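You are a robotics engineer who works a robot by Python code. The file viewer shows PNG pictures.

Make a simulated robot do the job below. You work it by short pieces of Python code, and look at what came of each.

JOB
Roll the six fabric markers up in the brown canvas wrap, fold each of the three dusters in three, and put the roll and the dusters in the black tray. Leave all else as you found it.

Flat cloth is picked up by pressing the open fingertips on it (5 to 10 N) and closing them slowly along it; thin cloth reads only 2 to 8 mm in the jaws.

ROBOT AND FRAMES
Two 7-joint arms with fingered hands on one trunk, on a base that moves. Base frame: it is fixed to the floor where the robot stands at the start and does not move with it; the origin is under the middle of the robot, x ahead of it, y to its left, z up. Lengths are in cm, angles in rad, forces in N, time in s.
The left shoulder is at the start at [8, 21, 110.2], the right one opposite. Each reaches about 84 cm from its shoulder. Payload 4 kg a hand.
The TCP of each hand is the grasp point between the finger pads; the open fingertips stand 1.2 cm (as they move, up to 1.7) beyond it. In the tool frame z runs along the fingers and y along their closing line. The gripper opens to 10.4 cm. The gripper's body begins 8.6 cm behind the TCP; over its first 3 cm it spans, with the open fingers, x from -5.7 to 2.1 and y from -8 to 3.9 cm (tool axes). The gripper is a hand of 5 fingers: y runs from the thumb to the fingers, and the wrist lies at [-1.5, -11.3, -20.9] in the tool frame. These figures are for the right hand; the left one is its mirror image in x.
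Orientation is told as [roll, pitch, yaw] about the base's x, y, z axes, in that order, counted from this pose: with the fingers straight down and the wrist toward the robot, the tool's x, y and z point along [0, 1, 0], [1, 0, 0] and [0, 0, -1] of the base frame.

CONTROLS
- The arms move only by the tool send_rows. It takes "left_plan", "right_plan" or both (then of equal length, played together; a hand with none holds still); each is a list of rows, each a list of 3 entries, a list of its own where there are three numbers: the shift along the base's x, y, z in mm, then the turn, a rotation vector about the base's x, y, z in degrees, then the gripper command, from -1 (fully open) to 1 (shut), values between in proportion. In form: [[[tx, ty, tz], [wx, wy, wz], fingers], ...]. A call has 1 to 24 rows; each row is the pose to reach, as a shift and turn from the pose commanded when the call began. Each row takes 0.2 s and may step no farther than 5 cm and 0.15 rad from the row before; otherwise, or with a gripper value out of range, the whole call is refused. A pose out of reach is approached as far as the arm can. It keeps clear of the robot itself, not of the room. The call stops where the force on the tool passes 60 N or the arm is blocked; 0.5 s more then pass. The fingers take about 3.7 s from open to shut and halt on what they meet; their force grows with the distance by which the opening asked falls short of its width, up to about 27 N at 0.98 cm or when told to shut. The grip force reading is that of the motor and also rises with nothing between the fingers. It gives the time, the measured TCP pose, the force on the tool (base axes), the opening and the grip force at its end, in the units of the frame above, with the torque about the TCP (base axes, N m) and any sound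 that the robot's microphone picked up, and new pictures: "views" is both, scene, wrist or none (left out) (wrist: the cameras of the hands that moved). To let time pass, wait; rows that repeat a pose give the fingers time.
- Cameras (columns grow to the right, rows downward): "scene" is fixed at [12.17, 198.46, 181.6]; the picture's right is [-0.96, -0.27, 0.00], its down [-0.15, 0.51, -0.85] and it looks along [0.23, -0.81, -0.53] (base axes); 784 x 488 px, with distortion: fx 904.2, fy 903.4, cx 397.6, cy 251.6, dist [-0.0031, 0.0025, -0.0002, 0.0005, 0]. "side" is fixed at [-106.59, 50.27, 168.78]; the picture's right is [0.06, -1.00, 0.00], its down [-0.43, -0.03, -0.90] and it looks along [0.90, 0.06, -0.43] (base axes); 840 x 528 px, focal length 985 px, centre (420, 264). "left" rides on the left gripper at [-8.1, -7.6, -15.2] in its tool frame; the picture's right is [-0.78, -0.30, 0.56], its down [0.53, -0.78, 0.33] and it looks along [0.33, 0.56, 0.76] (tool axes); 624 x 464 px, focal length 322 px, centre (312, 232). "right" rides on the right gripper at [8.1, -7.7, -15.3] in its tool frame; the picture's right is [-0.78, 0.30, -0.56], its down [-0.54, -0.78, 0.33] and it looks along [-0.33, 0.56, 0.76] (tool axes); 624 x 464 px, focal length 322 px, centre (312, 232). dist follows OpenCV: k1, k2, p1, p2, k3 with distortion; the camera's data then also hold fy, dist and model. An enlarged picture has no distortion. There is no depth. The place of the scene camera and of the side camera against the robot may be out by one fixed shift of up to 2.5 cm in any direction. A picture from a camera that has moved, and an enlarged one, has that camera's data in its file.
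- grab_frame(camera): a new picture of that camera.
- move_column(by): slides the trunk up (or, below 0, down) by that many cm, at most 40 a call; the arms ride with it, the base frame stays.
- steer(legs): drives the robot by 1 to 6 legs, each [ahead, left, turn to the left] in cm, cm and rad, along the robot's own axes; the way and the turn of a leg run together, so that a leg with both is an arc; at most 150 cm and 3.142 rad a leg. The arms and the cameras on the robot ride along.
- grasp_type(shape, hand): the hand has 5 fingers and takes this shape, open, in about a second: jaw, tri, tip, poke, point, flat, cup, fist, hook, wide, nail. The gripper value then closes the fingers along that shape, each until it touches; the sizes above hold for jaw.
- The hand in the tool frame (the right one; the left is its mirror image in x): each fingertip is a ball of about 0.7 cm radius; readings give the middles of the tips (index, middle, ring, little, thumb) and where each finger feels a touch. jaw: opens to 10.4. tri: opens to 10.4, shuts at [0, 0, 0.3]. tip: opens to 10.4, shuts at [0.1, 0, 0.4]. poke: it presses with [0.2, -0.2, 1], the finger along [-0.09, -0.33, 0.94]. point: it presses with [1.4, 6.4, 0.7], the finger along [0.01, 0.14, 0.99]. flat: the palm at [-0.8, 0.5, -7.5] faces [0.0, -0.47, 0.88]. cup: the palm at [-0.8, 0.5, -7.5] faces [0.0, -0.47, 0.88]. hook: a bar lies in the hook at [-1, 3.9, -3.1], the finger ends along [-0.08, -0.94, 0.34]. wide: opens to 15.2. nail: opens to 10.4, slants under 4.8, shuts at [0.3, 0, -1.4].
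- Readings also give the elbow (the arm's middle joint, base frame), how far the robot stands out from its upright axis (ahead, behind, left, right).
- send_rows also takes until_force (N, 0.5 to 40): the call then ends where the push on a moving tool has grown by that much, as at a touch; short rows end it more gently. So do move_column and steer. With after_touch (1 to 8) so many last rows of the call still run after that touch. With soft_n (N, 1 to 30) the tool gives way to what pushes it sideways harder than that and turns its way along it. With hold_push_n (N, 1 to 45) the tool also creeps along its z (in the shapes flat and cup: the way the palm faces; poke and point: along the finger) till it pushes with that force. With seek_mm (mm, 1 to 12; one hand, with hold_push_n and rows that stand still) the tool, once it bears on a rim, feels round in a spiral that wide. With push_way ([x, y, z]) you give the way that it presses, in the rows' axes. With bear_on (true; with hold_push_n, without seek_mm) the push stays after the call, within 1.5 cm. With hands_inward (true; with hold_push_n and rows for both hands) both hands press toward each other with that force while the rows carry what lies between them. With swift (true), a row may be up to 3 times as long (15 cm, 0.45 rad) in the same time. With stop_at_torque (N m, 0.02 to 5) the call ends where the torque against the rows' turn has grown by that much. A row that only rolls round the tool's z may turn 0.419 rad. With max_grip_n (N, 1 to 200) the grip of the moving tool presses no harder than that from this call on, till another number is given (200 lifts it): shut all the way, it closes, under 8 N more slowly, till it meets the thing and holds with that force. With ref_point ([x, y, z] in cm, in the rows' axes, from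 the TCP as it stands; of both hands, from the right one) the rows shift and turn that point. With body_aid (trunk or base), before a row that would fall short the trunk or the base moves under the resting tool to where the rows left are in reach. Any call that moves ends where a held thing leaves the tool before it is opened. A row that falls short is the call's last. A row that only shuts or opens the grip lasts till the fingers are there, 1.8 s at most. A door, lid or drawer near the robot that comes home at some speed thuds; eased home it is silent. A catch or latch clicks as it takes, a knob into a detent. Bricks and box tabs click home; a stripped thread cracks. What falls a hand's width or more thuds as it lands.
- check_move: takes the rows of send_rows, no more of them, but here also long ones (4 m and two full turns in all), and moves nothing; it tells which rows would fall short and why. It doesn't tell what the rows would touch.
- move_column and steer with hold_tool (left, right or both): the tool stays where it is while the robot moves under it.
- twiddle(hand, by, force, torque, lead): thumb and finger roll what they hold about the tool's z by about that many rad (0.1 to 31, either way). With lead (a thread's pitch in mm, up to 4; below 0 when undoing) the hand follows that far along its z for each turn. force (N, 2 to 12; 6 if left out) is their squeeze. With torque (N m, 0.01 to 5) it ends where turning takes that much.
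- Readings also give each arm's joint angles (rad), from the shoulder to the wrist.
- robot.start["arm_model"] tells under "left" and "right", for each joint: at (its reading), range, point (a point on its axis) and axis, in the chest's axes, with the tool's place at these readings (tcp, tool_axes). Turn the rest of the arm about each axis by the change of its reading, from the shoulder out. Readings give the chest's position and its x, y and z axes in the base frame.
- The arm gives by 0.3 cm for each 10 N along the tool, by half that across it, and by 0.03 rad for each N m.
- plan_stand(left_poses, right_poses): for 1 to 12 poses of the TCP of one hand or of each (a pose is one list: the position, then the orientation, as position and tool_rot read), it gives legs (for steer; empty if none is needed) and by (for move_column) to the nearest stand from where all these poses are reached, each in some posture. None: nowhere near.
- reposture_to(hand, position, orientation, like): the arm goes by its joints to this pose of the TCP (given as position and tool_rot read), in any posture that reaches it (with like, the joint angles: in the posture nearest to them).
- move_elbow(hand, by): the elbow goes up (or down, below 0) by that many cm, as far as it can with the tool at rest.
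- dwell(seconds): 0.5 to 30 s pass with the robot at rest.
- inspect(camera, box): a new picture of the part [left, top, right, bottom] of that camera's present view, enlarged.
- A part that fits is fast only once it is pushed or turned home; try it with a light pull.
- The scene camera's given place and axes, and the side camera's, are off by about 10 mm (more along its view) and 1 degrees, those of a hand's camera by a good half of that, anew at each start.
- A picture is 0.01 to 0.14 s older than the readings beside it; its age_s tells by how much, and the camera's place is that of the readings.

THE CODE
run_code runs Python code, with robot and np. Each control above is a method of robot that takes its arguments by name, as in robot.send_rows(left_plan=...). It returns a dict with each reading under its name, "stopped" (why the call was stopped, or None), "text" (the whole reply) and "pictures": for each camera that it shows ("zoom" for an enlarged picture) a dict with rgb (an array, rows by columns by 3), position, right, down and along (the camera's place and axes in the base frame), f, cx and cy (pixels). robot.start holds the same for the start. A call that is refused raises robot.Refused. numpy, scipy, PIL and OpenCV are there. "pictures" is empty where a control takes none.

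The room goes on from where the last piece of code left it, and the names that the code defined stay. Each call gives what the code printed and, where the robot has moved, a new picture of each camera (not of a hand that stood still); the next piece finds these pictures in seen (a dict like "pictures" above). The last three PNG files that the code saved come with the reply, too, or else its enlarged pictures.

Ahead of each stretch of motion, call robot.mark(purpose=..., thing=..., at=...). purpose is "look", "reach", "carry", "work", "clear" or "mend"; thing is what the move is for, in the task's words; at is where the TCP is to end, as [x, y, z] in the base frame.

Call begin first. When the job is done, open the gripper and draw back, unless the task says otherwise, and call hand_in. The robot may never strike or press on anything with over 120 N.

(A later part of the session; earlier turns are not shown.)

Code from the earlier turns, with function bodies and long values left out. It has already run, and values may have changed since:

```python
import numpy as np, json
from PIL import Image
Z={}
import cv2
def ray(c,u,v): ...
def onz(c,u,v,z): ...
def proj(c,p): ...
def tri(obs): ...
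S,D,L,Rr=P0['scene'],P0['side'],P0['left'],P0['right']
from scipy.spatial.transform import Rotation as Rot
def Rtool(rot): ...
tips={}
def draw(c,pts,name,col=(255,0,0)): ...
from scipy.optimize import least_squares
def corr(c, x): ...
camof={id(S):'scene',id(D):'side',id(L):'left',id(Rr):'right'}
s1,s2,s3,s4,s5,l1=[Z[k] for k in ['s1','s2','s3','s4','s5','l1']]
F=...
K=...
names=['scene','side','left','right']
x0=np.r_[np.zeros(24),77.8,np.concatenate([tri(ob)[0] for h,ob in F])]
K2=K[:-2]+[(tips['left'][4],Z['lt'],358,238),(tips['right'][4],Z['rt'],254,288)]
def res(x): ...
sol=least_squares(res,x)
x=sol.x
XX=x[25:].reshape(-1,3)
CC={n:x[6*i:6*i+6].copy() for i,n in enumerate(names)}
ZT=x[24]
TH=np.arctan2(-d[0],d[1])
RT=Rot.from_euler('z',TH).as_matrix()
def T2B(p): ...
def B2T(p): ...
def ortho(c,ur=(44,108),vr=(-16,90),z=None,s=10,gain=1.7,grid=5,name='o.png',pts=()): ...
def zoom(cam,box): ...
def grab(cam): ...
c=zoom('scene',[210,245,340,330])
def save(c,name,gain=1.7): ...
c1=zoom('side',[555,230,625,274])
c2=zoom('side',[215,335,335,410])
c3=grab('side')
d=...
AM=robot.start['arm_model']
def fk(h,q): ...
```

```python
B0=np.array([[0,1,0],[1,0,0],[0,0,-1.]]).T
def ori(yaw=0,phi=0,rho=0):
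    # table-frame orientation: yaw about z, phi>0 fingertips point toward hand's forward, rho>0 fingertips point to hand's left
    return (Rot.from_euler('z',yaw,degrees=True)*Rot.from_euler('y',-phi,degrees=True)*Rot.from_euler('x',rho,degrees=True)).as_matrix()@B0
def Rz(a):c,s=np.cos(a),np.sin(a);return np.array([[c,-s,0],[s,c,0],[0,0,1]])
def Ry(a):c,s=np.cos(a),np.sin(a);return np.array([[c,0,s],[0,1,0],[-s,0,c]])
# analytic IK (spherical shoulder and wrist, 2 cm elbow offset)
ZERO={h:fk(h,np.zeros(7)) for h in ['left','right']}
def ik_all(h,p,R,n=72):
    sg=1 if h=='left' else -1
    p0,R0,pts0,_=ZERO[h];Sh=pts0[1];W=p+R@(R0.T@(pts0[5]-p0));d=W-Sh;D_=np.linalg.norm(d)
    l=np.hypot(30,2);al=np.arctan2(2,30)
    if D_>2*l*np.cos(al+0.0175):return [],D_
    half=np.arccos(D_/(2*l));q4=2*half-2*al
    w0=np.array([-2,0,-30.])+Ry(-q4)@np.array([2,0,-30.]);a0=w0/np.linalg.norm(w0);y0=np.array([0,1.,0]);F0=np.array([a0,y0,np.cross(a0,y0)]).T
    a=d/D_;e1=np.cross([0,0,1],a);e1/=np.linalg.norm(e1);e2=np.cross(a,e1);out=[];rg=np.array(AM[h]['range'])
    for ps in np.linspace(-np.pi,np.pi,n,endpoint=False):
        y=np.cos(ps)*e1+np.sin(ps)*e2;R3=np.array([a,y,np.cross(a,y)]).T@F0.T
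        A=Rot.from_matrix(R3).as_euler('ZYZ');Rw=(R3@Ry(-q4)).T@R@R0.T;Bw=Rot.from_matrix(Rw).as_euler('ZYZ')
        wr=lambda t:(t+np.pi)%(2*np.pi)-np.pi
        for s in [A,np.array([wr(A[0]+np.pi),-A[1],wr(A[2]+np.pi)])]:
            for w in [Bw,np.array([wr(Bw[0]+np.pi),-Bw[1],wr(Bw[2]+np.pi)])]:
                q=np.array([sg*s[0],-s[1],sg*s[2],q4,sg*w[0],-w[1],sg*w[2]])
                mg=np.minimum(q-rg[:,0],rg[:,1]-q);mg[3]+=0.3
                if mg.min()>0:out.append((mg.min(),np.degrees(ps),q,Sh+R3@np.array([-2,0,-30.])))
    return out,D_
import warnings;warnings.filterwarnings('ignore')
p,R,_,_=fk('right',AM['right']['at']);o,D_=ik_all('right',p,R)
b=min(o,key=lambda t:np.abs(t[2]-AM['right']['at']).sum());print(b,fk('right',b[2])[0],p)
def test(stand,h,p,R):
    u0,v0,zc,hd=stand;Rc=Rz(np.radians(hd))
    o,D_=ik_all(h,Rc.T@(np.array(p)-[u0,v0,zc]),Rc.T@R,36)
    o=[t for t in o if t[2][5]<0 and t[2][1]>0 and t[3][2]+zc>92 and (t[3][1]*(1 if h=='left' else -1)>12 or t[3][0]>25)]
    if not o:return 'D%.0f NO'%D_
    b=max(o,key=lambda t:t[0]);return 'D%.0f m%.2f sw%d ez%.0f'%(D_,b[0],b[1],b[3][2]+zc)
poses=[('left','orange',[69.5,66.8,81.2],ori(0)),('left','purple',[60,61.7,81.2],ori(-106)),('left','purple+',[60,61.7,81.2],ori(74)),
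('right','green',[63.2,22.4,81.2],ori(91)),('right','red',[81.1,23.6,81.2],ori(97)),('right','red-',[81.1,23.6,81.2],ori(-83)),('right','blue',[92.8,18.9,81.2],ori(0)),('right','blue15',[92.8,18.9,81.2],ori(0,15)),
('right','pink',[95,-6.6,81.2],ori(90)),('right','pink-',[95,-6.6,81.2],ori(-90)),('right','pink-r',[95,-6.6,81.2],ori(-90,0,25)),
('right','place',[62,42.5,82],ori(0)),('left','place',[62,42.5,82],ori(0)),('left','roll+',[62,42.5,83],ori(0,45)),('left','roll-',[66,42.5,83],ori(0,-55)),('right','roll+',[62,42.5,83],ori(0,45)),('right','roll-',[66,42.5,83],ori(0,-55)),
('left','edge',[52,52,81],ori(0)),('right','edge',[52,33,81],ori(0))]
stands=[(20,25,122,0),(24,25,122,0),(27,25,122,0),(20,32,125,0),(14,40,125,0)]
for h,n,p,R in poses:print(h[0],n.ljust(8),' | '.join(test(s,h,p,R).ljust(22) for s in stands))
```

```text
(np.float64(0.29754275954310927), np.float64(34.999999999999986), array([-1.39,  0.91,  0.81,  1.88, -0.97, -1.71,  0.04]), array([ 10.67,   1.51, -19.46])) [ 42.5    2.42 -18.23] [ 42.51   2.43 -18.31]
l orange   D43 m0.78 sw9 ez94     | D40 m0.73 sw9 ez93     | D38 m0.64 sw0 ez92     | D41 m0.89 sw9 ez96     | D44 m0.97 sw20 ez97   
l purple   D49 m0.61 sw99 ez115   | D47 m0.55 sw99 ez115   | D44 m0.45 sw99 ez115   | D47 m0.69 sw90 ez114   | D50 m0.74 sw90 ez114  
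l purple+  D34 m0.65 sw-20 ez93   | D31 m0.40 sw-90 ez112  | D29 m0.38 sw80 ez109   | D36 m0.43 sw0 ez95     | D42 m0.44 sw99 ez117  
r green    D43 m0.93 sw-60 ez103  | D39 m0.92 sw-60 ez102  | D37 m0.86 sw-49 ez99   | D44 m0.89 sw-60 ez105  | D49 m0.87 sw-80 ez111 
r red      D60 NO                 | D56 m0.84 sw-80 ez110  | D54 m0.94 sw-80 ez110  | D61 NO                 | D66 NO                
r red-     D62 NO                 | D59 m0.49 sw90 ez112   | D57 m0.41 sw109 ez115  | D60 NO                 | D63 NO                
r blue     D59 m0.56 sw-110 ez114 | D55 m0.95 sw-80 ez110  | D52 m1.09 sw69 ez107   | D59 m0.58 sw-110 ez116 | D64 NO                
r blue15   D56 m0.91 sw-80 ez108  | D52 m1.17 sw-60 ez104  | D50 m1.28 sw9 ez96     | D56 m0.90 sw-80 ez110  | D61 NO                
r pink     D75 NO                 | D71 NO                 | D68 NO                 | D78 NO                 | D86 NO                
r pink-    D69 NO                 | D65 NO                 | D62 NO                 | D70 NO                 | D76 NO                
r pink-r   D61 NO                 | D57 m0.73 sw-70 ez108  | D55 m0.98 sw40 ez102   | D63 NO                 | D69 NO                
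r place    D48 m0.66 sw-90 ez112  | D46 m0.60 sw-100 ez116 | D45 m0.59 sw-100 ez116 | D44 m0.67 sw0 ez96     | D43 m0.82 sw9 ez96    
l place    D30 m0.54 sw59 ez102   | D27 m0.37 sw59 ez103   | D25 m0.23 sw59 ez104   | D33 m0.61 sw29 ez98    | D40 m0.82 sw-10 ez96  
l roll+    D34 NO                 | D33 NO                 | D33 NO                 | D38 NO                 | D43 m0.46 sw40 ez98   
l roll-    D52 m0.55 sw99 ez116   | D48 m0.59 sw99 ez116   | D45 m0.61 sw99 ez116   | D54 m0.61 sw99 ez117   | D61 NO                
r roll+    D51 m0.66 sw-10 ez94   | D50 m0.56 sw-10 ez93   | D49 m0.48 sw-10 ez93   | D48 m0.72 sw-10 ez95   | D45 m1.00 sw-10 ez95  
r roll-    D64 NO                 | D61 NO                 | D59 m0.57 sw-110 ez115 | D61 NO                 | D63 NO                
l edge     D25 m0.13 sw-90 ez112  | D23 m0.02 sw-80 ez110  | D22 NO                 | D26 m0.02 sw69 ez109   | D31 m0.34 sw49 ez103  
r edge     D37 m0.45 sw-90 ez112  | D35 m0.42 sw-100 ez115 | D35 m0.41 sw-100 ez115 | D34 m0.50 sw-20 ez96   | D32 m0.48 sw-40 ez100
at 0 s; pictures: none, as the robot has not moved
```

```python
LAST={}
CMD={}
def upd(r,sync=False):
    LAST.update({k:v for k,v in r.items() if k not in('pictures',)})
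    if sync:
        for h in ['left','right']:CMD[h]=meas(h)
    return r
def meas(h):
    return RT.T@np.array(LAST[h+'_position']),RT.T@Rtool(LAST[h+'_tool_rot'])
def ang(R):
    e=Rot.from_matrix(R@B0.T).as_euler('ZYX',degrees=True);return np.array([e[0],-e[1],e[2]])
def tipsT(h):
    p,R=meas(h);return p+np.array(LAST[h+'_fingertips'])@R.T
def stand():
    x,y,hd=LAST['robot x, y, heading'];p=B2T([x,y,0]);return np.array([p[0],p[1],LAST['chest position'][2],np.degrees(hd-TH)])
def show(hs=('left','right')):
    print('t',LAST['t'],'stopped',LAST['stopped'],'stand',stand())
    for h in hs:
        p,R=meas(h);print(' ',h[0],p,ang(R),'gap',LAST[h+'_finger_gap'],'grip',LAST[h+'_grip_force'],'F',B2T(LAST[h+'_wrist_force']),'elb',B2T(LAST[h+'_elbow']),'q',np.array(LAST[h+'_joint angles']))
def mark(purpose,thing,p):robot.mark(purpose=purpose,thing=thing,at=[float(t) for t in T2B(p)])
def leg_to(u,v,hd=0):
    s=stand();dth=np.radians(hd-s[3]);d=Rz(-np.radians(s[3])-dth/2)@np.array([u-s[0],v-s[1],0])
    k=1 if abs(dth)<1e-6 else (dth/2)/np.sin(dth/2)
    return [float(d[0]*k),float(d[1]*k),float(dth)]
upd(robot.start,True);show()
mark('reach','fabric markers',[67,27,104.7])
upd(robot.move_column(by=13),True)
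lg=leg_to(25,24);print(lg)
r=upd(robot.steer(legs=[lg]),True);print(r['text']);show()
for h in ['left','right']:
    r=upd(robot.grasp_type(shape='tip',hand=h),True);print(r[h+'_fingertips'],r[h+'_finger_gap'])
```

```text
t 0.0 stopped None stand [  0.58  -0.15 110.17 -19.83]
  l [44.28 54.48 99.51] [-19.89  -0.11  -0.11] gap 10.35 grip 0.1 F [0. 0. 0.] elb [19.04 44.69 99.2 ] q [ 1.73  1.26 -0.43  1.17  1.21 -1.95 -0.83]
  r [ 41.16 -11.84  91.74] [-19.89  -0.     0.  ] gap 10.37 grip 0.1 F [0. 0. 0.] elb [10.61 -1.82 90.8 ] q [-1.39  0.92  0.82  1.88 -0.97 -1.7   0.03]
[19.992396204269678, 28.1312468280159, 0.34610108772767784]
t: 4.8
left_position: [14.98, 100.66, 112.39]
left_tool_rot: [-0.004, 0.003, 0.335]
left_wrist_force: [-0.8, 0.8, -0.5]
left_wrist_torque: [-0.11, -0.2, -0.17]
left_finger_gap: 10.35
left_grip_force: 0.1
left_shape: jaw
left_fingertips: [[-0.65, 5.8, 0.26], [1.09, 5.93, 0.38], [2.79, 6.06, 0.0], [4.32, 5.69, -1.87], [0.07, -5.89, 0.17]]
left_joint angles: [1.728, 1.257, -0.429, 1.168, 1.208, -1.953, -0.827]
left_elbow: [1.6, 77.1, 112.1]
right_position: [54.31, 47.22, 104.69]
right_tool_rot: [-0.004, 0.002, 0.335]
right_wrist_force: [0.6, -1.8, -0.2]
right_wrist_torque: [0.16, -0.01, 0.22]
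right_finger_gap: 10.37
right_grip_force: 0.0
right_shape: jaw
right_fingertips: [[0.59, 5.75, 0.3], [-1.15, 5.85, 0.43], [-2.85, 5.9, -0.11], [-4.26, 5.69, -1.87], [-0.02, -5.92, 0.16]]
right_joint angles: [-1.393, 0.92, 0.817, 1.878, -0.976, -1.703, 0.03]
right_elbow: [24.3, 35.6, 103.8]
trunk travel left (down, up): [-60.6, 23.4]
robot x, y, heading: [15.23, 30.29, 0.336]
stands out: [50.0, 27.0, 73.0, 29.0]
chest position: [14.94, 30.77, 123.1]
chest axes: [[0.9444, 0.3287, -0.0017], [-0.3287, 0.9444, -0.0033], [0.0005, 0.0037, 1.0]]
t 4.8 stopped None stand [ 24.63  23.3  123.1   -0.64]
  l [ 48.33  89.56 112.39] [-0.69 -0.17 -0.23] gap 10.35 grip 0.1 F [-0.48  1.02 -0.5 ] elb [ 27.73  71.96 112.1 ] q [ 1.73  1.26 -0.43  1.17  1.21 -1.95 -0.83]
  r [ 67.13  25.93 104.69] [-0.69 -0.11 -0.23] gap 10.37 grip 0.0 F [-0.05 -1.9  -0.2 ] elb [ 34.96  25.21 103.8 ] q [-1.39  0.92  0.82  1.88 -0.98 -1.7   0.03]
[[-0.02, 5.84, 0.18], [1.0, -0.33, -4.25], [2.48, -0.76, -5.06], [3.77, -0.95, -5.53], [0.07, -5.89, 0.17]] 9.78
[[0.02, 5.73, 0.17], [-0.88, -0.28, -4.11], [-2.5, -0.79, -5.03], [-3.56, -0.84, -5.53], [-0.02, -5.92, 0.16]] 9.78
at 7 s; pictures: scene, right, left, side
```

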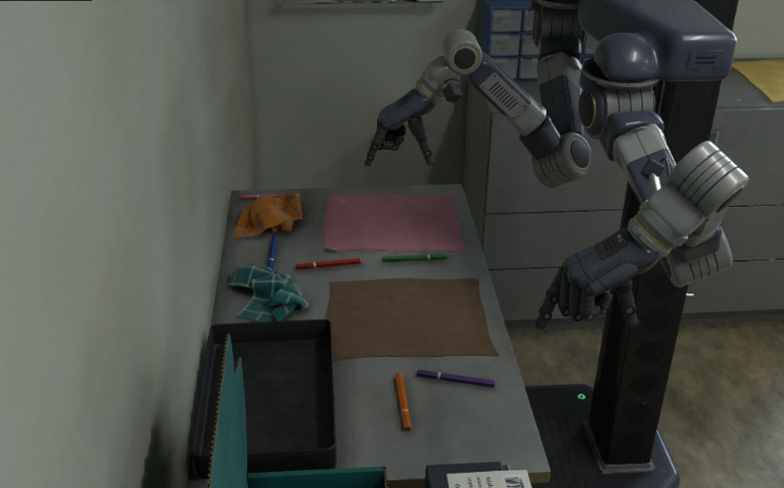

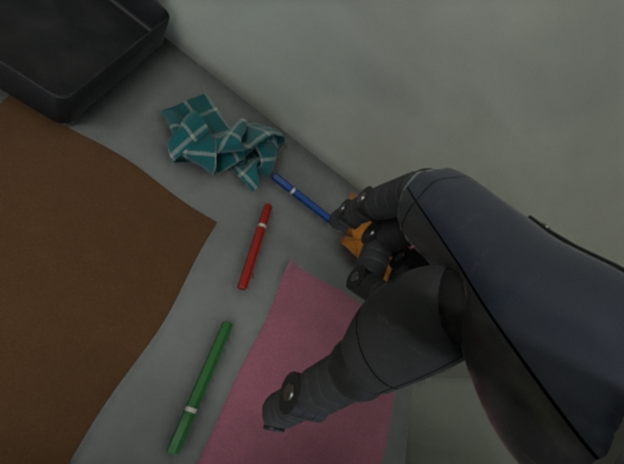

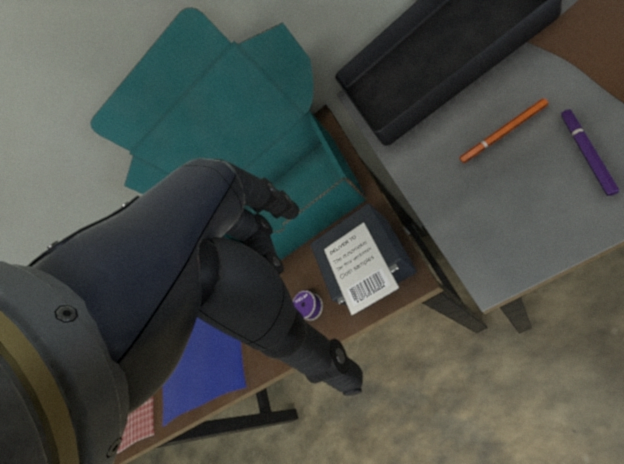

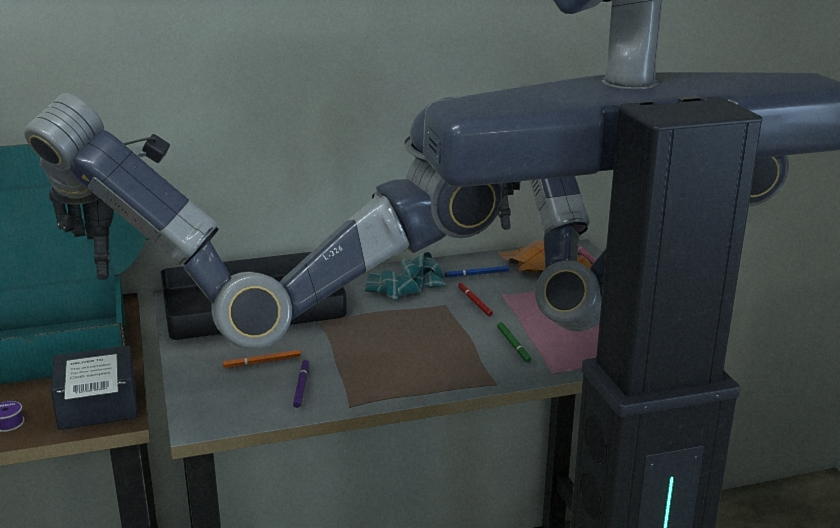

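```python
from scipy.spatial.transform import Slerp
from scipy.interpolate import PchipInterpolator
GR={'left':-1.0,'right':-1.0}
def gv(w):return float(np.clip(1-2*w/10.4,-1,1))
def path(h,wps,step=4.0,astep=0.125,start=None,n=None,ease=True):
    # wps: list of (p,R or None,g or None); smooth curve through them, returns list of (p,R,g)
    p0,R0=CMD[h] if start is None else start[:2]
    P=[np.array(p0,float)];Rs=[R0];G=[GR[h] if start is None else start[2]]
    for w in wps:
        w=list(w)+[None]*(3-len(w))
        P.append(P[-1] if w[0] is None else np.array(w[0],float));Rs.append(Rs[-1] if w[1] is None else w[1]);G.append(G[-1] if w[2] is None else w[2])
    P=np.array(P);RR=Rot.from_matrix(np.array(Rs))
    seg=[max(np.linalg.norm(P[i+1]-P[i])/step,(RR[i+1]*RR[i].inv()).magnitude()/astep,0.3) for i in range(len(P)-1)]
    T=np.r_[0,np.cumsum(seg)];f=PchipInterpolator(T,P);sl=Slerp(T,RR)
    tt=np.linspace(0,T[-1],600);pp=f(tt);rr=sl(tt)
    c=np.maximum(np.linalg.norm(np.diff(pp,axis=0),axis=1)/step,(rr[1:]*rr[:-1].inv()).magnitude()/astep)+1e-6
    s=np.r_[0,np.cumsum(c)];Lh=s[-1]
    if ease and Lh>2.5:
        N=int(np.ceil(Lh))+1 if n is None else n
        w=np.ones(N);w[0]=w[-1]=0.5
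    else:
        N=max(1,int(np.ceil(Lh-1e-3))) if n is None else n;w=np.ones(N)
    ts=np.clip(np.interp(np.cumsum(w)/w.sum()*Lh,s,tt),0,T[-1])
    return [(f(t),sl(t).as_matrix(),float(np.interp(t,T,G))) for t in ts]
def torows(h,poses):
    p0,R0=CMD[h]
    return [[[float(t) for t in RT@(p-p0)*10],[float(t) for t in RT@Rot.from_matrix(R@R0.T).as_rotvec(degrees=True)],float(np.clip(g,-1,1))] for p,R,g in poses]
def play(left=None,right=None,tol=1.2,**kw):
    pl={h:list(v) for h,v in [('left',left),('right',right)] if v}
    N=max(len(v) for v in pl.values())
    for v in pl.values():v+= [v[-1]]*(N-len(v))
    k=int(np.ceil(N/24));cuts=np.linspace(0,N,k+1).round().astype(int)
    for a,b in zip(cuts[:-1],cuts[1:]):
        r=upd(robot.send_rows(**{h+'_plan':torows(h,v[a:b]) for h,v in pl.items()},**kw));bad=False
        for h,v in pl.items():
            GR[h]=v[b-1][2];m=meas(h)
            e=np.linalg.norm(m[0]-v[b-1][0]);ea=Rot.from_matrix(m[1]@v[b-1][1].T).magnitude()
            if r['stopped'] or 'hold_push_n' in kw or e>tol or ea>0.08:
                CMD[h]=m
                if r['stopped'] or 'hold_push_n' not in kw:bad=True;print('!!',h,'off by',round(e,2),round(ea,3),r['stopped'])
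            else:CMD[h]=v[b-1][:2]
        ex=[l for l in r['text'].split('\n') if not l.startswith(('t:','left_p','left_t','left_w','left_f','left_g','left_s','left_j','left_e','right_p','right_t','right_w','right_f','right_g','right_s','right_j','right_e','trunk travel','robot x','stands out','chest '))]
        if ex:print('  >',ex)
        if bad:return False
    return True
def both(lw,rw,**k):
    a=path('left',lw,**k);b=path('right',rw,**k);n=max(len(a),len(b))
    return path('left',lw,n=n,**k),path('right',rw,n=n,**k)
def check(left=None,right=None):
    pl={h:v for h,v in [('left',left),('right',right)] if v};N=max(len(v) for v in pl.values())
    for h in pl:pl[h]=list(pl[h])+[pl[h][-1]]*(N-len(pl[h]))
    idx=np.unique(np.linspace(0,N-1,min(N,24)).round().astype(int))
    r=robot.check_move(**{h+'_plan':torows(h,[v[i] for i in idx]) for h,v in pl.items()})
    print('check',N,':',r['text'][:900]);return r
cr=zoom('right',[100,80,400,464]);cl=zoom('left',[400,40,624,240])
ortho(cr,ur=(50,105),vr=(5,50),z=80.7,s=14,name='a.png');ortho(cl,ur=(46,85),vr=(52,88),z=80.7,s=16,name='b.png')
a=path('left',[([69.5,66.8,90],ori(0),gv(4)),([69.5,66.8,81.2],)])
b=path('right',[([63.2,22.45,90],ori(91.6),gv(4)),([63.2,22.45,81.2],)])
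r=check(left=a);r=check(right=b);print(r.keys())
```

```text
check 14 : every row is in reach
left fingertips at the last pose, as now bent (base frame): [[48.0, 88.3, 81.1], [41.9, 87.0, 86.0], [41.1, 88.4, 86.8], [40.5, 89.4, 87.4], [36.9, 84.3, 81.0]]
check 17 : every row is in reach
right fingertips at the last pose, as now bent (base frame): [[49.6, 47.9, 81.0], [52.6, 42.4, 85.9], [54.3, 42.8, 86.7], [55.5, 43.1, 87.3], [53.9, 36.9, 81.0]]
dict_keys(['stopped', 'text', 'every row is in reach', 'right fingertips at the last pose, as now bent (base frame)', 'pictures'])
at 9 s; pictures: scene, side, a.png, b.png
```

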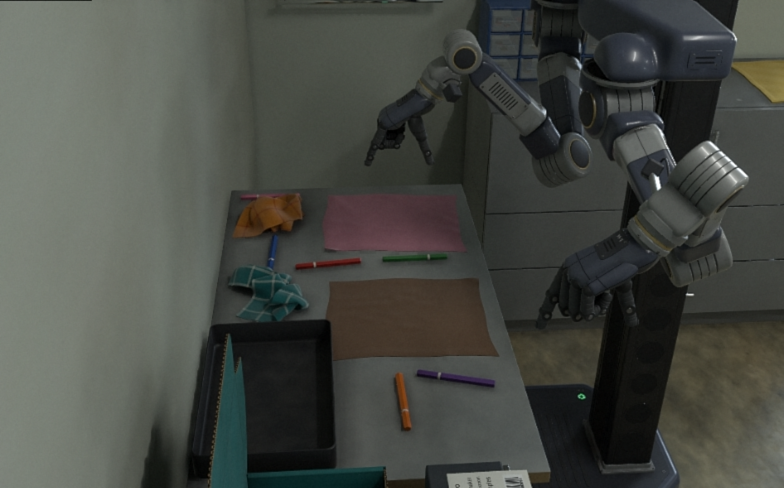

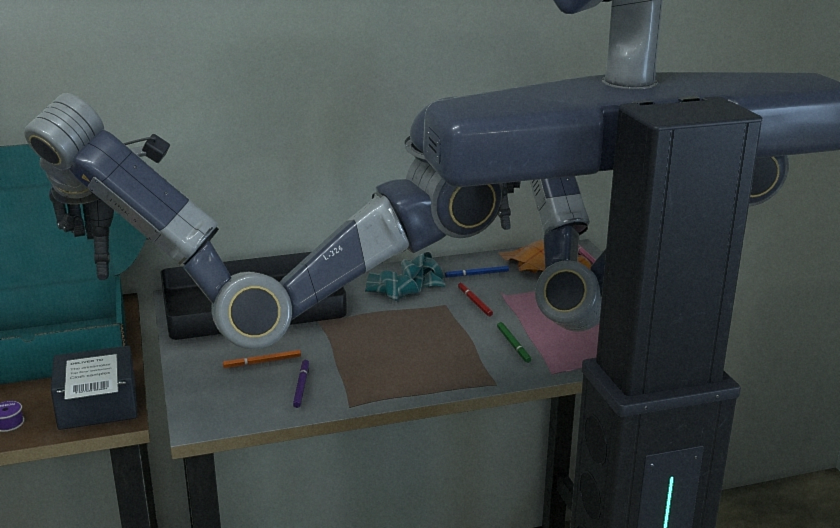

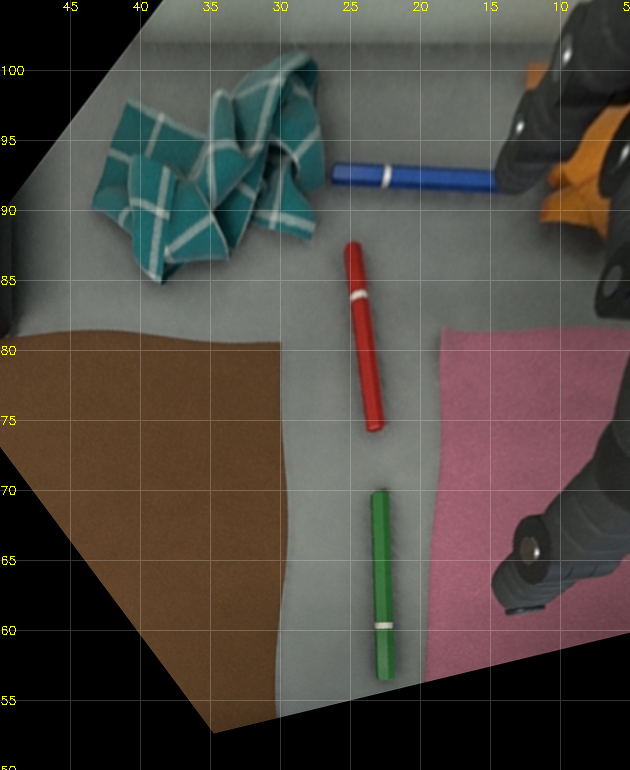

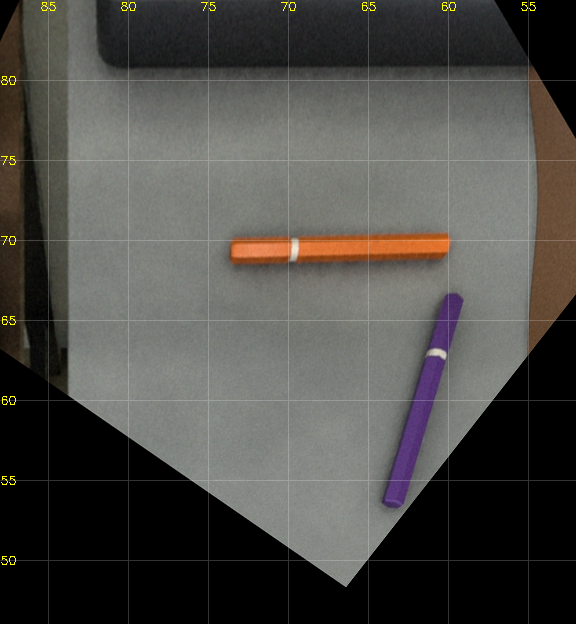

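```python
mark('reach','orange and green fabric markers',[63.2,22.5,85])
a,b=both([([68,69,93],ori(1),gv(4.5)),([69.5,66.8,85],None,gv(4))],[([63.2,22.5,91],ori(91),gv(4.5)),([63.2,22.5,85],None,gv(4))])
play(a,b);show()
for h in ['left','right']:print(np.array(LAST[h+'_fingertips'])[[0,4]],tipsT(h)[[0,4]])
cr=grab('right');cl=grab('left')
ortho(cr,ur=(52,75),vr=(12,35),z=80.7,s=25,name='a.png',grid=2,pts=tipsT('right')[[0,4]]);ortho(cl,ur=(56,79),vr=(54,77),z=80.7,s=25,name='b.png',grid=2,pts=tipsT('left')[[0,4]])
```

```text
> ["left joints allow a turn about the tool's z of: [2.793, -2.094]", "right joints allow a turn about the tool's z of: [4.538, -0.349]"]
t 13.4 stopped None stand [ 24.63  23.3  123.1   -0.64]
  l [69.55 66.77 84.93] [ 0.74 -0.11  0.17] gap 4.05 grip 0.2 F [ 0.29  1.38 -0.6 ] elb [32.95 55.5  95.2 ] q [ 1.42  0.42 -0.86  1.61  0.61 -1.29 -0.47]
  r [63.19 22.43 85.06] [91.04 -0.17  0.23] gap 4.09 grip 0.0 F [ 0.21 -0.61  1.1 ] elb [36.8  11.78 95.  ] q [-0.96  0.4   0.89  1.64  0.35 -1.84 -1.39]
[[-0.02  2.81  0.4 ]
 [ 0.04 -2.78  0.32]] [[72.36 66.79 84.52]
 [66.77 66.78 84.62]]
[[-0.02  2.67  0.47]
 [-0.01 -2.79  0.32]] [[63.16 25.1  84.58]
 [63.25 19.64 84.75]]
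at 13 s; pictures: scene, right, left, side, a.png, b.png
```

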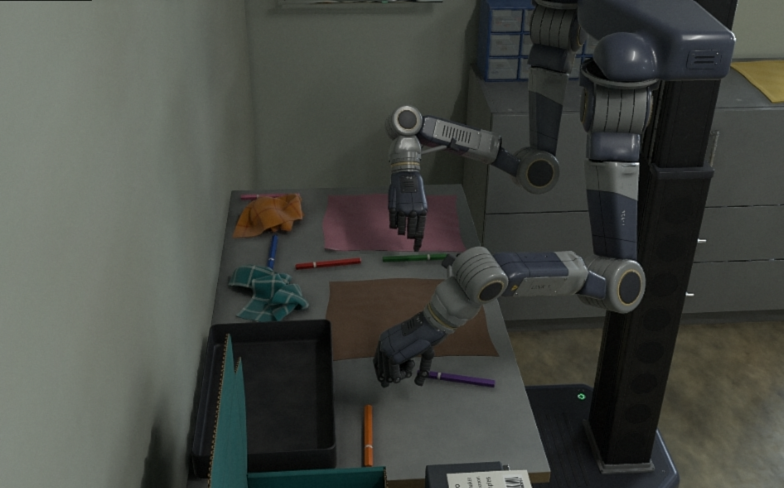

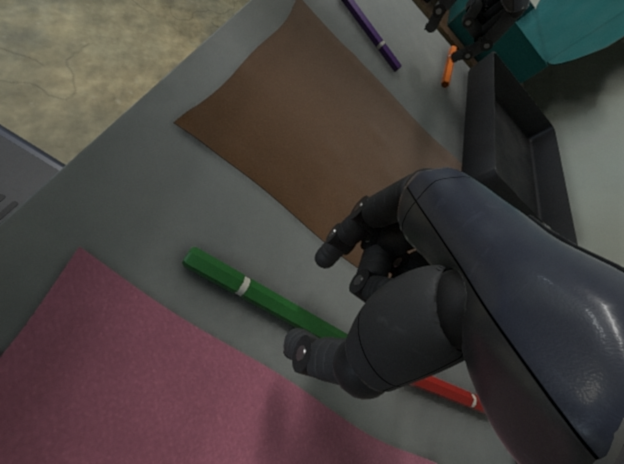

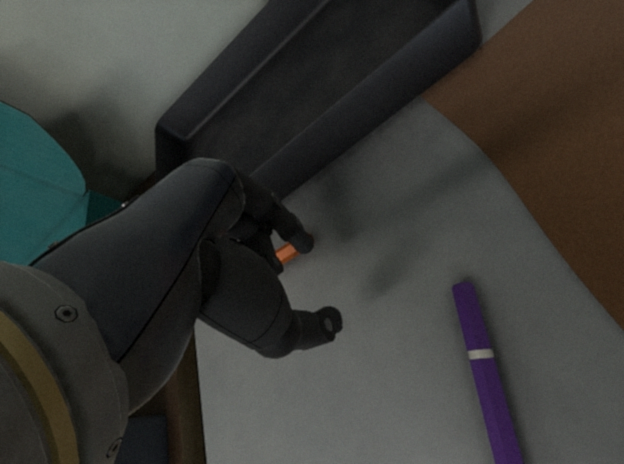

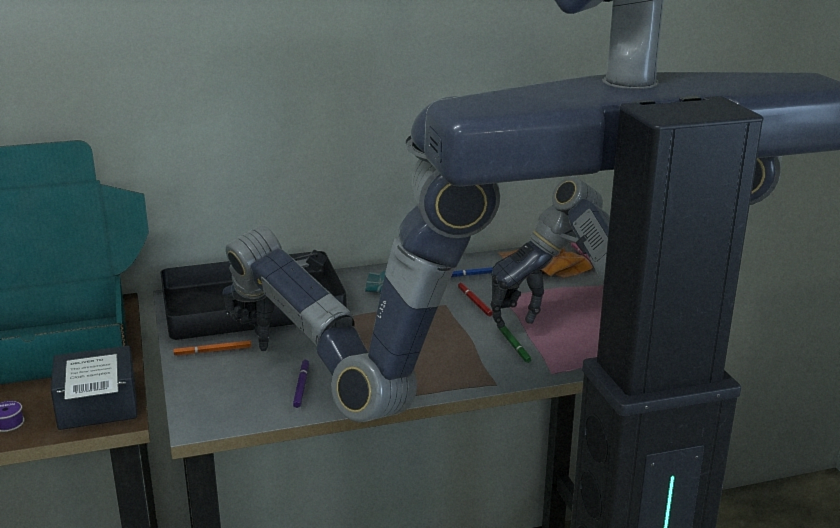

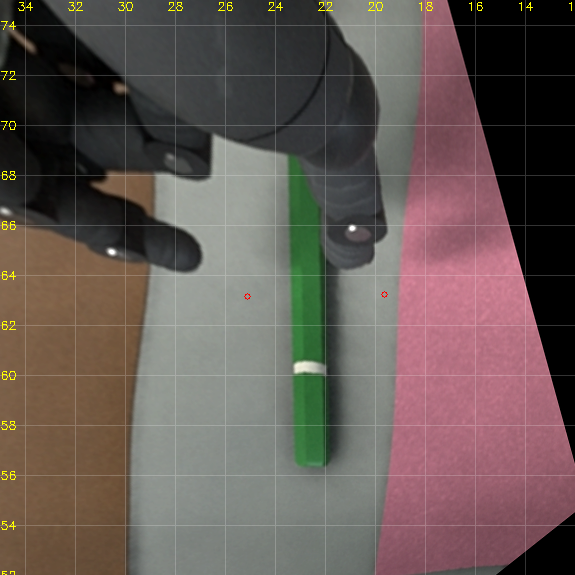

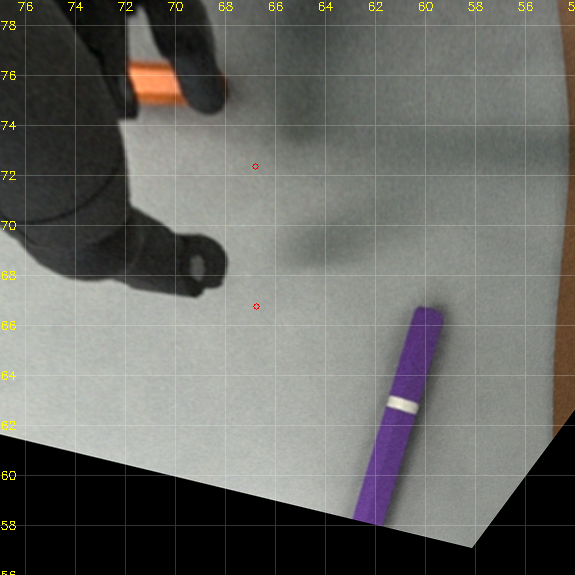

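```python
c=zoom('scene',[300,340,520,488]);ortho(c,ur=(50,90),vr=(52,88),z=80.7,s=16,name='a.png',grid=2)
c=zoom('side',[150,300,350,426]);ortho(c,ur=(50,90),vr=(52,88),z=80.7,s=16,name='b.png',grid=2)
c=zoom('scene',[130,170,640,488]);ortho(c,name='c.png')
```

```text
at 13 s; pictures: a.png, b.png, c.png
```

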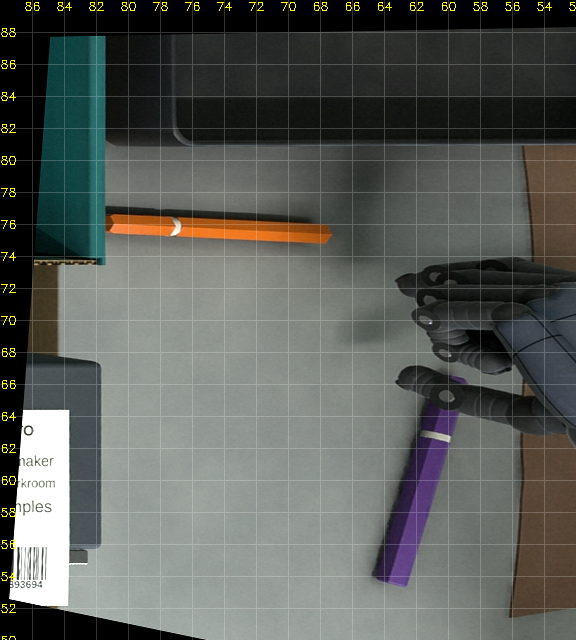

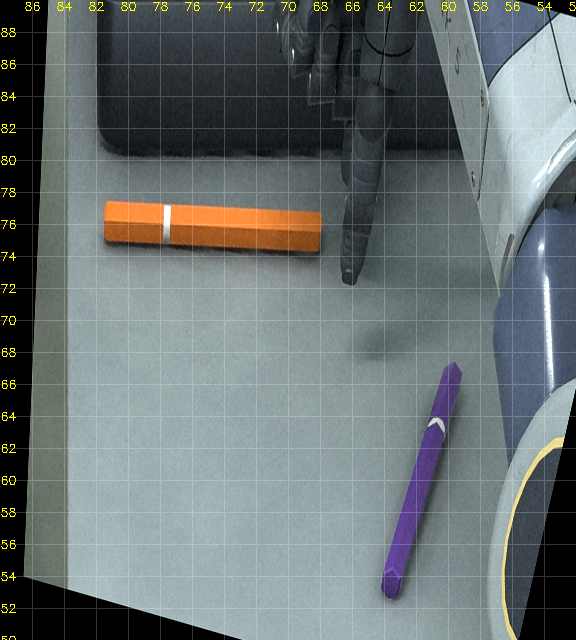

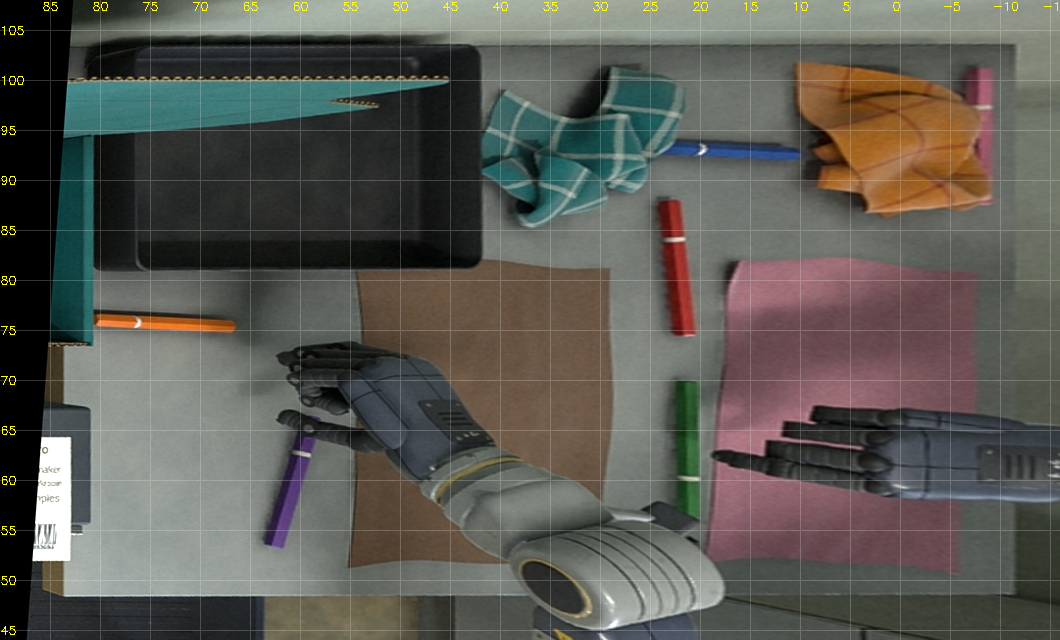

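```python
mark('reach','orange and green fabric markers',[63.2,22.6,81.2])
a,b=both([([75,73.8,85],ori(-3,3),gv(3.2)),([75.7,74.6,82.3],None,gv(3.2))],[([63.2,22.6,82.3],None,gv(3.2))],step=3)
play(a,b);show()
cl=grab('left');ortho(cl,ur=(64,87),vr=(62,85),z=80.7,s=25,name='b.png',grid=2,pts=tipsT('left')[[0,4]])
a,b=both([([75.7,74.6,80.7],)],[([63.2,22.6,80.7],)],step=0.2,ease=False)
play(a,b,until_force=5);show()
print(tipsT('left')[[0,4]],tipsT('right')[[0,4]]);print(LAST['text'])
```

```text
> ["left joints allow a turn about the tool's z of: [1.047, -2.618]", "right joints allow a turn about the tool's z of: [4.538, -0.524]"]
t 15.4 stopped None stand [ 24.63  23.3  123.1   -0.64]
  l [75.68 74.48 82.41] [-2.99  2.98 -0.11] gap 3.45 grip 0.1 F [ 1.13  2.25 -0.8 ] elb [37.37 61.56 98.9 ] q [ 1.23  0.68 -0.76  1.12  0.88 -1.08 -0.7 ]
  r [63.15 22.47 82.33] [91.04 -0.17  0.23] gap 3.36 grip 0.1 F [ 1.2  -0.22  2.5 ] elb [36.02 10.79 94.5 ] q [-0.98  0.35  0.9   1.59  0.38 -1.75 -1.42]
!! left off by 0.67 0.002 stopped in row 8 (left hand): the force on the tool changed by as much as was asked; the commanded pose now lies on the row's line, as far along as the tool got
!! right off by 0.56 0.003 stopped in row 8 (left hand): the force on the tool changed by as much as was asked; the commanded pose now lies on the row's line, as far along as the tool got
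  > ["left joints allow a turn about the tool's z of: [1.047, -2.618]", "right joints allow a turn about the tool's z of: [4.538, -0.698]", "stopped in row 8 (left hand): the force on the tool changed by as much as was asked; the commanded pose now lies on the row's line, as far along as the tool got"]
t 17.6 stopped stopped in row 8 (left hand): the force on the tool changed by as much as was asked; the commanded pose now lies on the row's line, as far along as the tool got stand [ 24.63  23.3  123.1   -0.64]
  l [75.66 74.45 81.35] [-2.99  2.92 -0.11] gap 3.27 grip 0.0 F [0.11 1.77 1.1 ] elb [37.49 61.3  98.7 ] q [ 1.23  0.67 -0.75  1.09  0.88 -1.06 -0.72]
  r [63.18 22.55 81.26] [91.04  0.11  0.11] gap 3.08 grip 0.0 F [ 1.97 -0.71  3.5 ] elb [35.75 10.35 94.4 ] q [-0.98  0.34  0.9   1.56  0.39 -1.72 -1.43]
[[77.95 74.37 81.11]
 [73.21 74.6  80.94]] [[63.19 24.85 80.81]
 [63.23 20.08 81.01]]
t: 17.6
left_position: [45.82, 95.75, 81.35]
left_tool_rot: [-0.002, -0.051, 0.295]
left_wrist_force: [-0.5, 1.7, 1.1]
left_wrist_torque: [-0.45, -0.22, -0.19]
left_finger_gap: 3.27
left_grip_force: 0.0
left_shape: tip
left_fingertips: [[0.04, 2.28, 0.36], [0.87, -0.32, -4.67], [2.48, -0.8, -5.55], [3.52, -0.81, -6.11], [0.02, -2.47, 0.28]]
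left_touch: [-, -, -, -, [-0.38, -2.81, 1.19]]
left_joint angles: [1.225, 0.674, -0.75, 1.089, 0.881, -1.056, -0.724]
left_elbow: [14.4, 70.4, 98.7]
right_position: [51.74, 42.7, 81.26]
right_tool_rot: [0.002, -0.002, 1.936]
right_wrist_force: [2.1, 0.0, 3.5]
right_wrist_torque: [0.0, 0.07, 0.22]
right_finger_gap: 3.08
right_grip_force: 0.0
right_shape: tip
right_fingertips: [[-0.05, 2.3, 0.45], [-0.88, -0.52, -4.7], [-2.51, -0.73, -5.53], [-3.61, -0.75, -6.19], [-0.01, -2.47, 0.25]]
right_touch: [[0.27, 2.46, 1.29], -, -, -, -]
right_joint angles: [-0.976, 0.335, 0.897, 1.564, 0.391, -1.716, -1.429]
right_elbow: [30.1, 21.9, 94.4]
left joints allow a turn about the tool's z of: [1.047, -2.618]
right joints allow a turn about the tool's z of: [4.538, -0.698]
trunk travel left (down, up): [-60.6, 23.4]
robot x, y, heading: [15.23, 30.29, 0.336]
stands out: [55.0, 27.0, 59.0, 30.0]
chest position: [15.02, 30.53, 123.1]
chest axes: [[0.9445, 0.3286, -0.0016], [-0.3286, 0.9445, -0.0012], [0.0011, 0.0016, 1.0]]
stopped in row 8 (left hand): the force on the tool changed by as much as was asked; the commanded pose now lies on the row's line, as far along as the tool got
at 18 s; pictures: scene, right, left, side, b.png
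```

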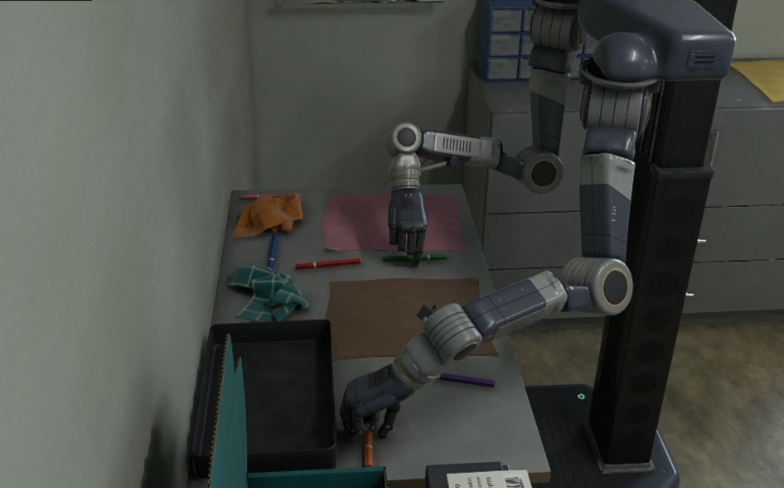

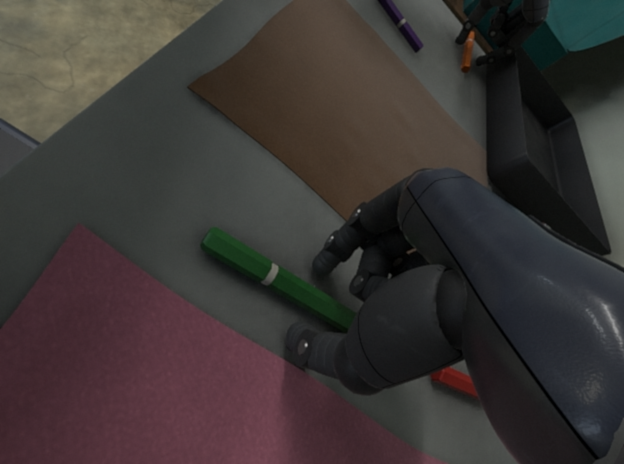

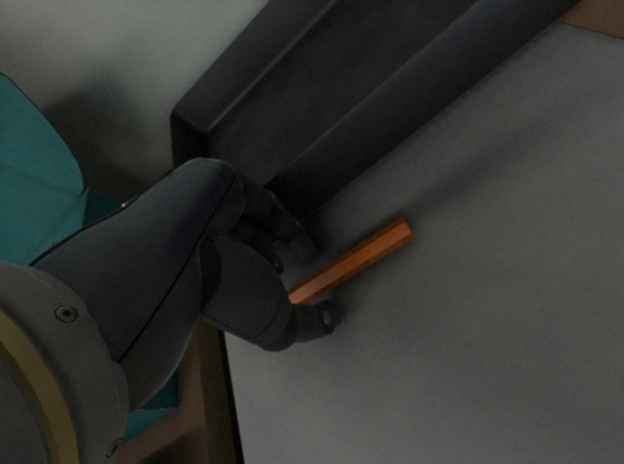

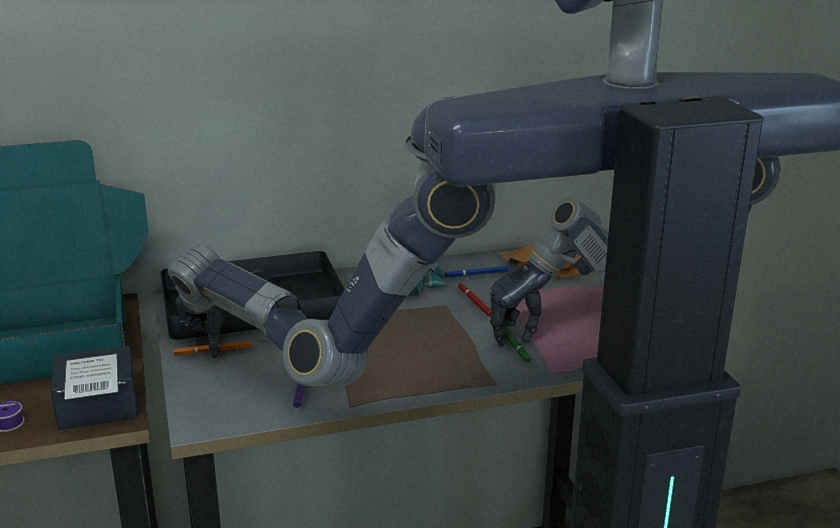

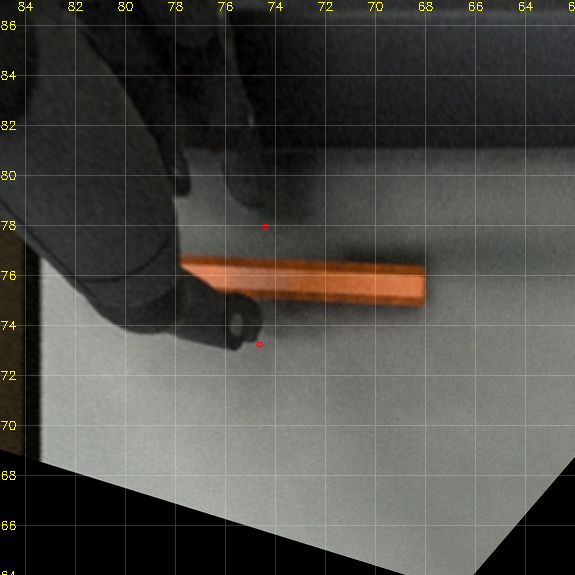

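```python
IGN=('left joints allow','right joints allow')
_old=robot.send_rows
def touch(h):
    return LAST.get(h+'_touch') if (h+'_touch') in LAST['text'] else None
def play(left=None,right=None,tol=1.2,**kw):
    pl={h:list(v) for h,v in [('left',left),('right',right)] if v}
    N=max(len(v) for v in pl.values())
    for v in pl.values():v+= [v[-1]]*(N-len(v))
    k=int(np.ceil(N/24));cuts=np.linspace(0,N,k+1).round().astype(int)
    for a,b in zip(cuts[:-1],cuts[1:]):
        r=upd(robot.send_rows(**{h+'_plan':torows(h,v[a:b]) for h,v in pl.items()},**kw));bad=False
        for h,v in pl.items():
            GR[h]=v[b-1][2];m=meas(h)
            e=np.linalg.norm(m[0]-v[b-1][0]);ea=Rot.from_matrix(m[1]@v[b-1][1].T).magnitude()
            if r['stopped'] or 'hold_push_n' in kw or e>tol or ea>0.08:
                CMD[h]=m
                if r['stopped'] or 'hold_push_n' not in kw:bad=True;print('!!',h,'off by',round(e,2),round(ea,3))
            else:CMD[h]=v[b-1][:2]
        ex=[l for l in r['text'].split('\n') if not l.startswith(IGN+('t:','left_p','left_t','left_w','left_f','left_g','left_s','left_j','left_e','right_p','right_t','right_w','right_f','right_g','right_s','right_j','right_e','trunk travel','robot x','stands out','chest '))]
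        if ex:print('  >',ex)
        if bad:return False
    return True
def show(hs=('left','right')):
    print('t',LAST['t'],'stand',stand())
    for h in hs:
        p,R=meas(h);print(' ',h[0],p,ang(R),'gap',LAST[h+'_finger_gap'],'grip',LAST[h+'_grip_force'],'F',B2T(LAST[h+'_wrist_force']),'elb',B2T(LAST[h+'_elbow']),'q',np.array(LAST[h+'_joint angles']))
        if touch(h) is not None:print('    touch',touch(h))
def hold(h,g,n=1,dz=0):
    p,R=CMD[h];return [(p+[0,0,dz],R,g)]*n
play(hold('left',1,1),hold('right',1,1),max_grip_n=8);show()
for h in ['left','right']:print(np.array(LAST[h+'_fingertips'])[[0,4]])
```

```text
> ['left_mean force: [-0.79, 1.22, 1.27]', 'right_mean force: [1.06, 1.03, 2.35]']
t 19.5 stand [ 24.63  23.3  123.1   -0.64]
  l [75.63 74.45 81.34] [-2.99  2.98 -0.11] gap 0.55 grip 4.4 F [-0.51  1.25  1.4 ] elb [37.36 61.24 98.7 ] q [ 1.23  0.67 -0.75  1.09  0.88 -1.05 -0.73]
    touch [[-0.08, 0.76, 0.66], None, None, None, [0.03, -0.49, 0.55]]
  r [63.15 22.49 81.29] [90.92 -0.    0.11] gap 0.55 grip 4.8 F [1.43 0.44 1.9 ] elb [35.66 10.39 94.4 ] q [-0.98  0.33  0.9   1.57  0.39 -1.72 -1.43]
    touch [[0.23, 0.39, 0.64], None, None, None, [0.03, -1.0, 0.56]]
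[[-0.09  1.16  0.42]
 [ 0.05 -0.91  0.34]]
[[ 0.22  0.9   0.51]
 [ 0.01 -1.52  0.27]]
at 20 s; pictures: scene, right, left, side
```

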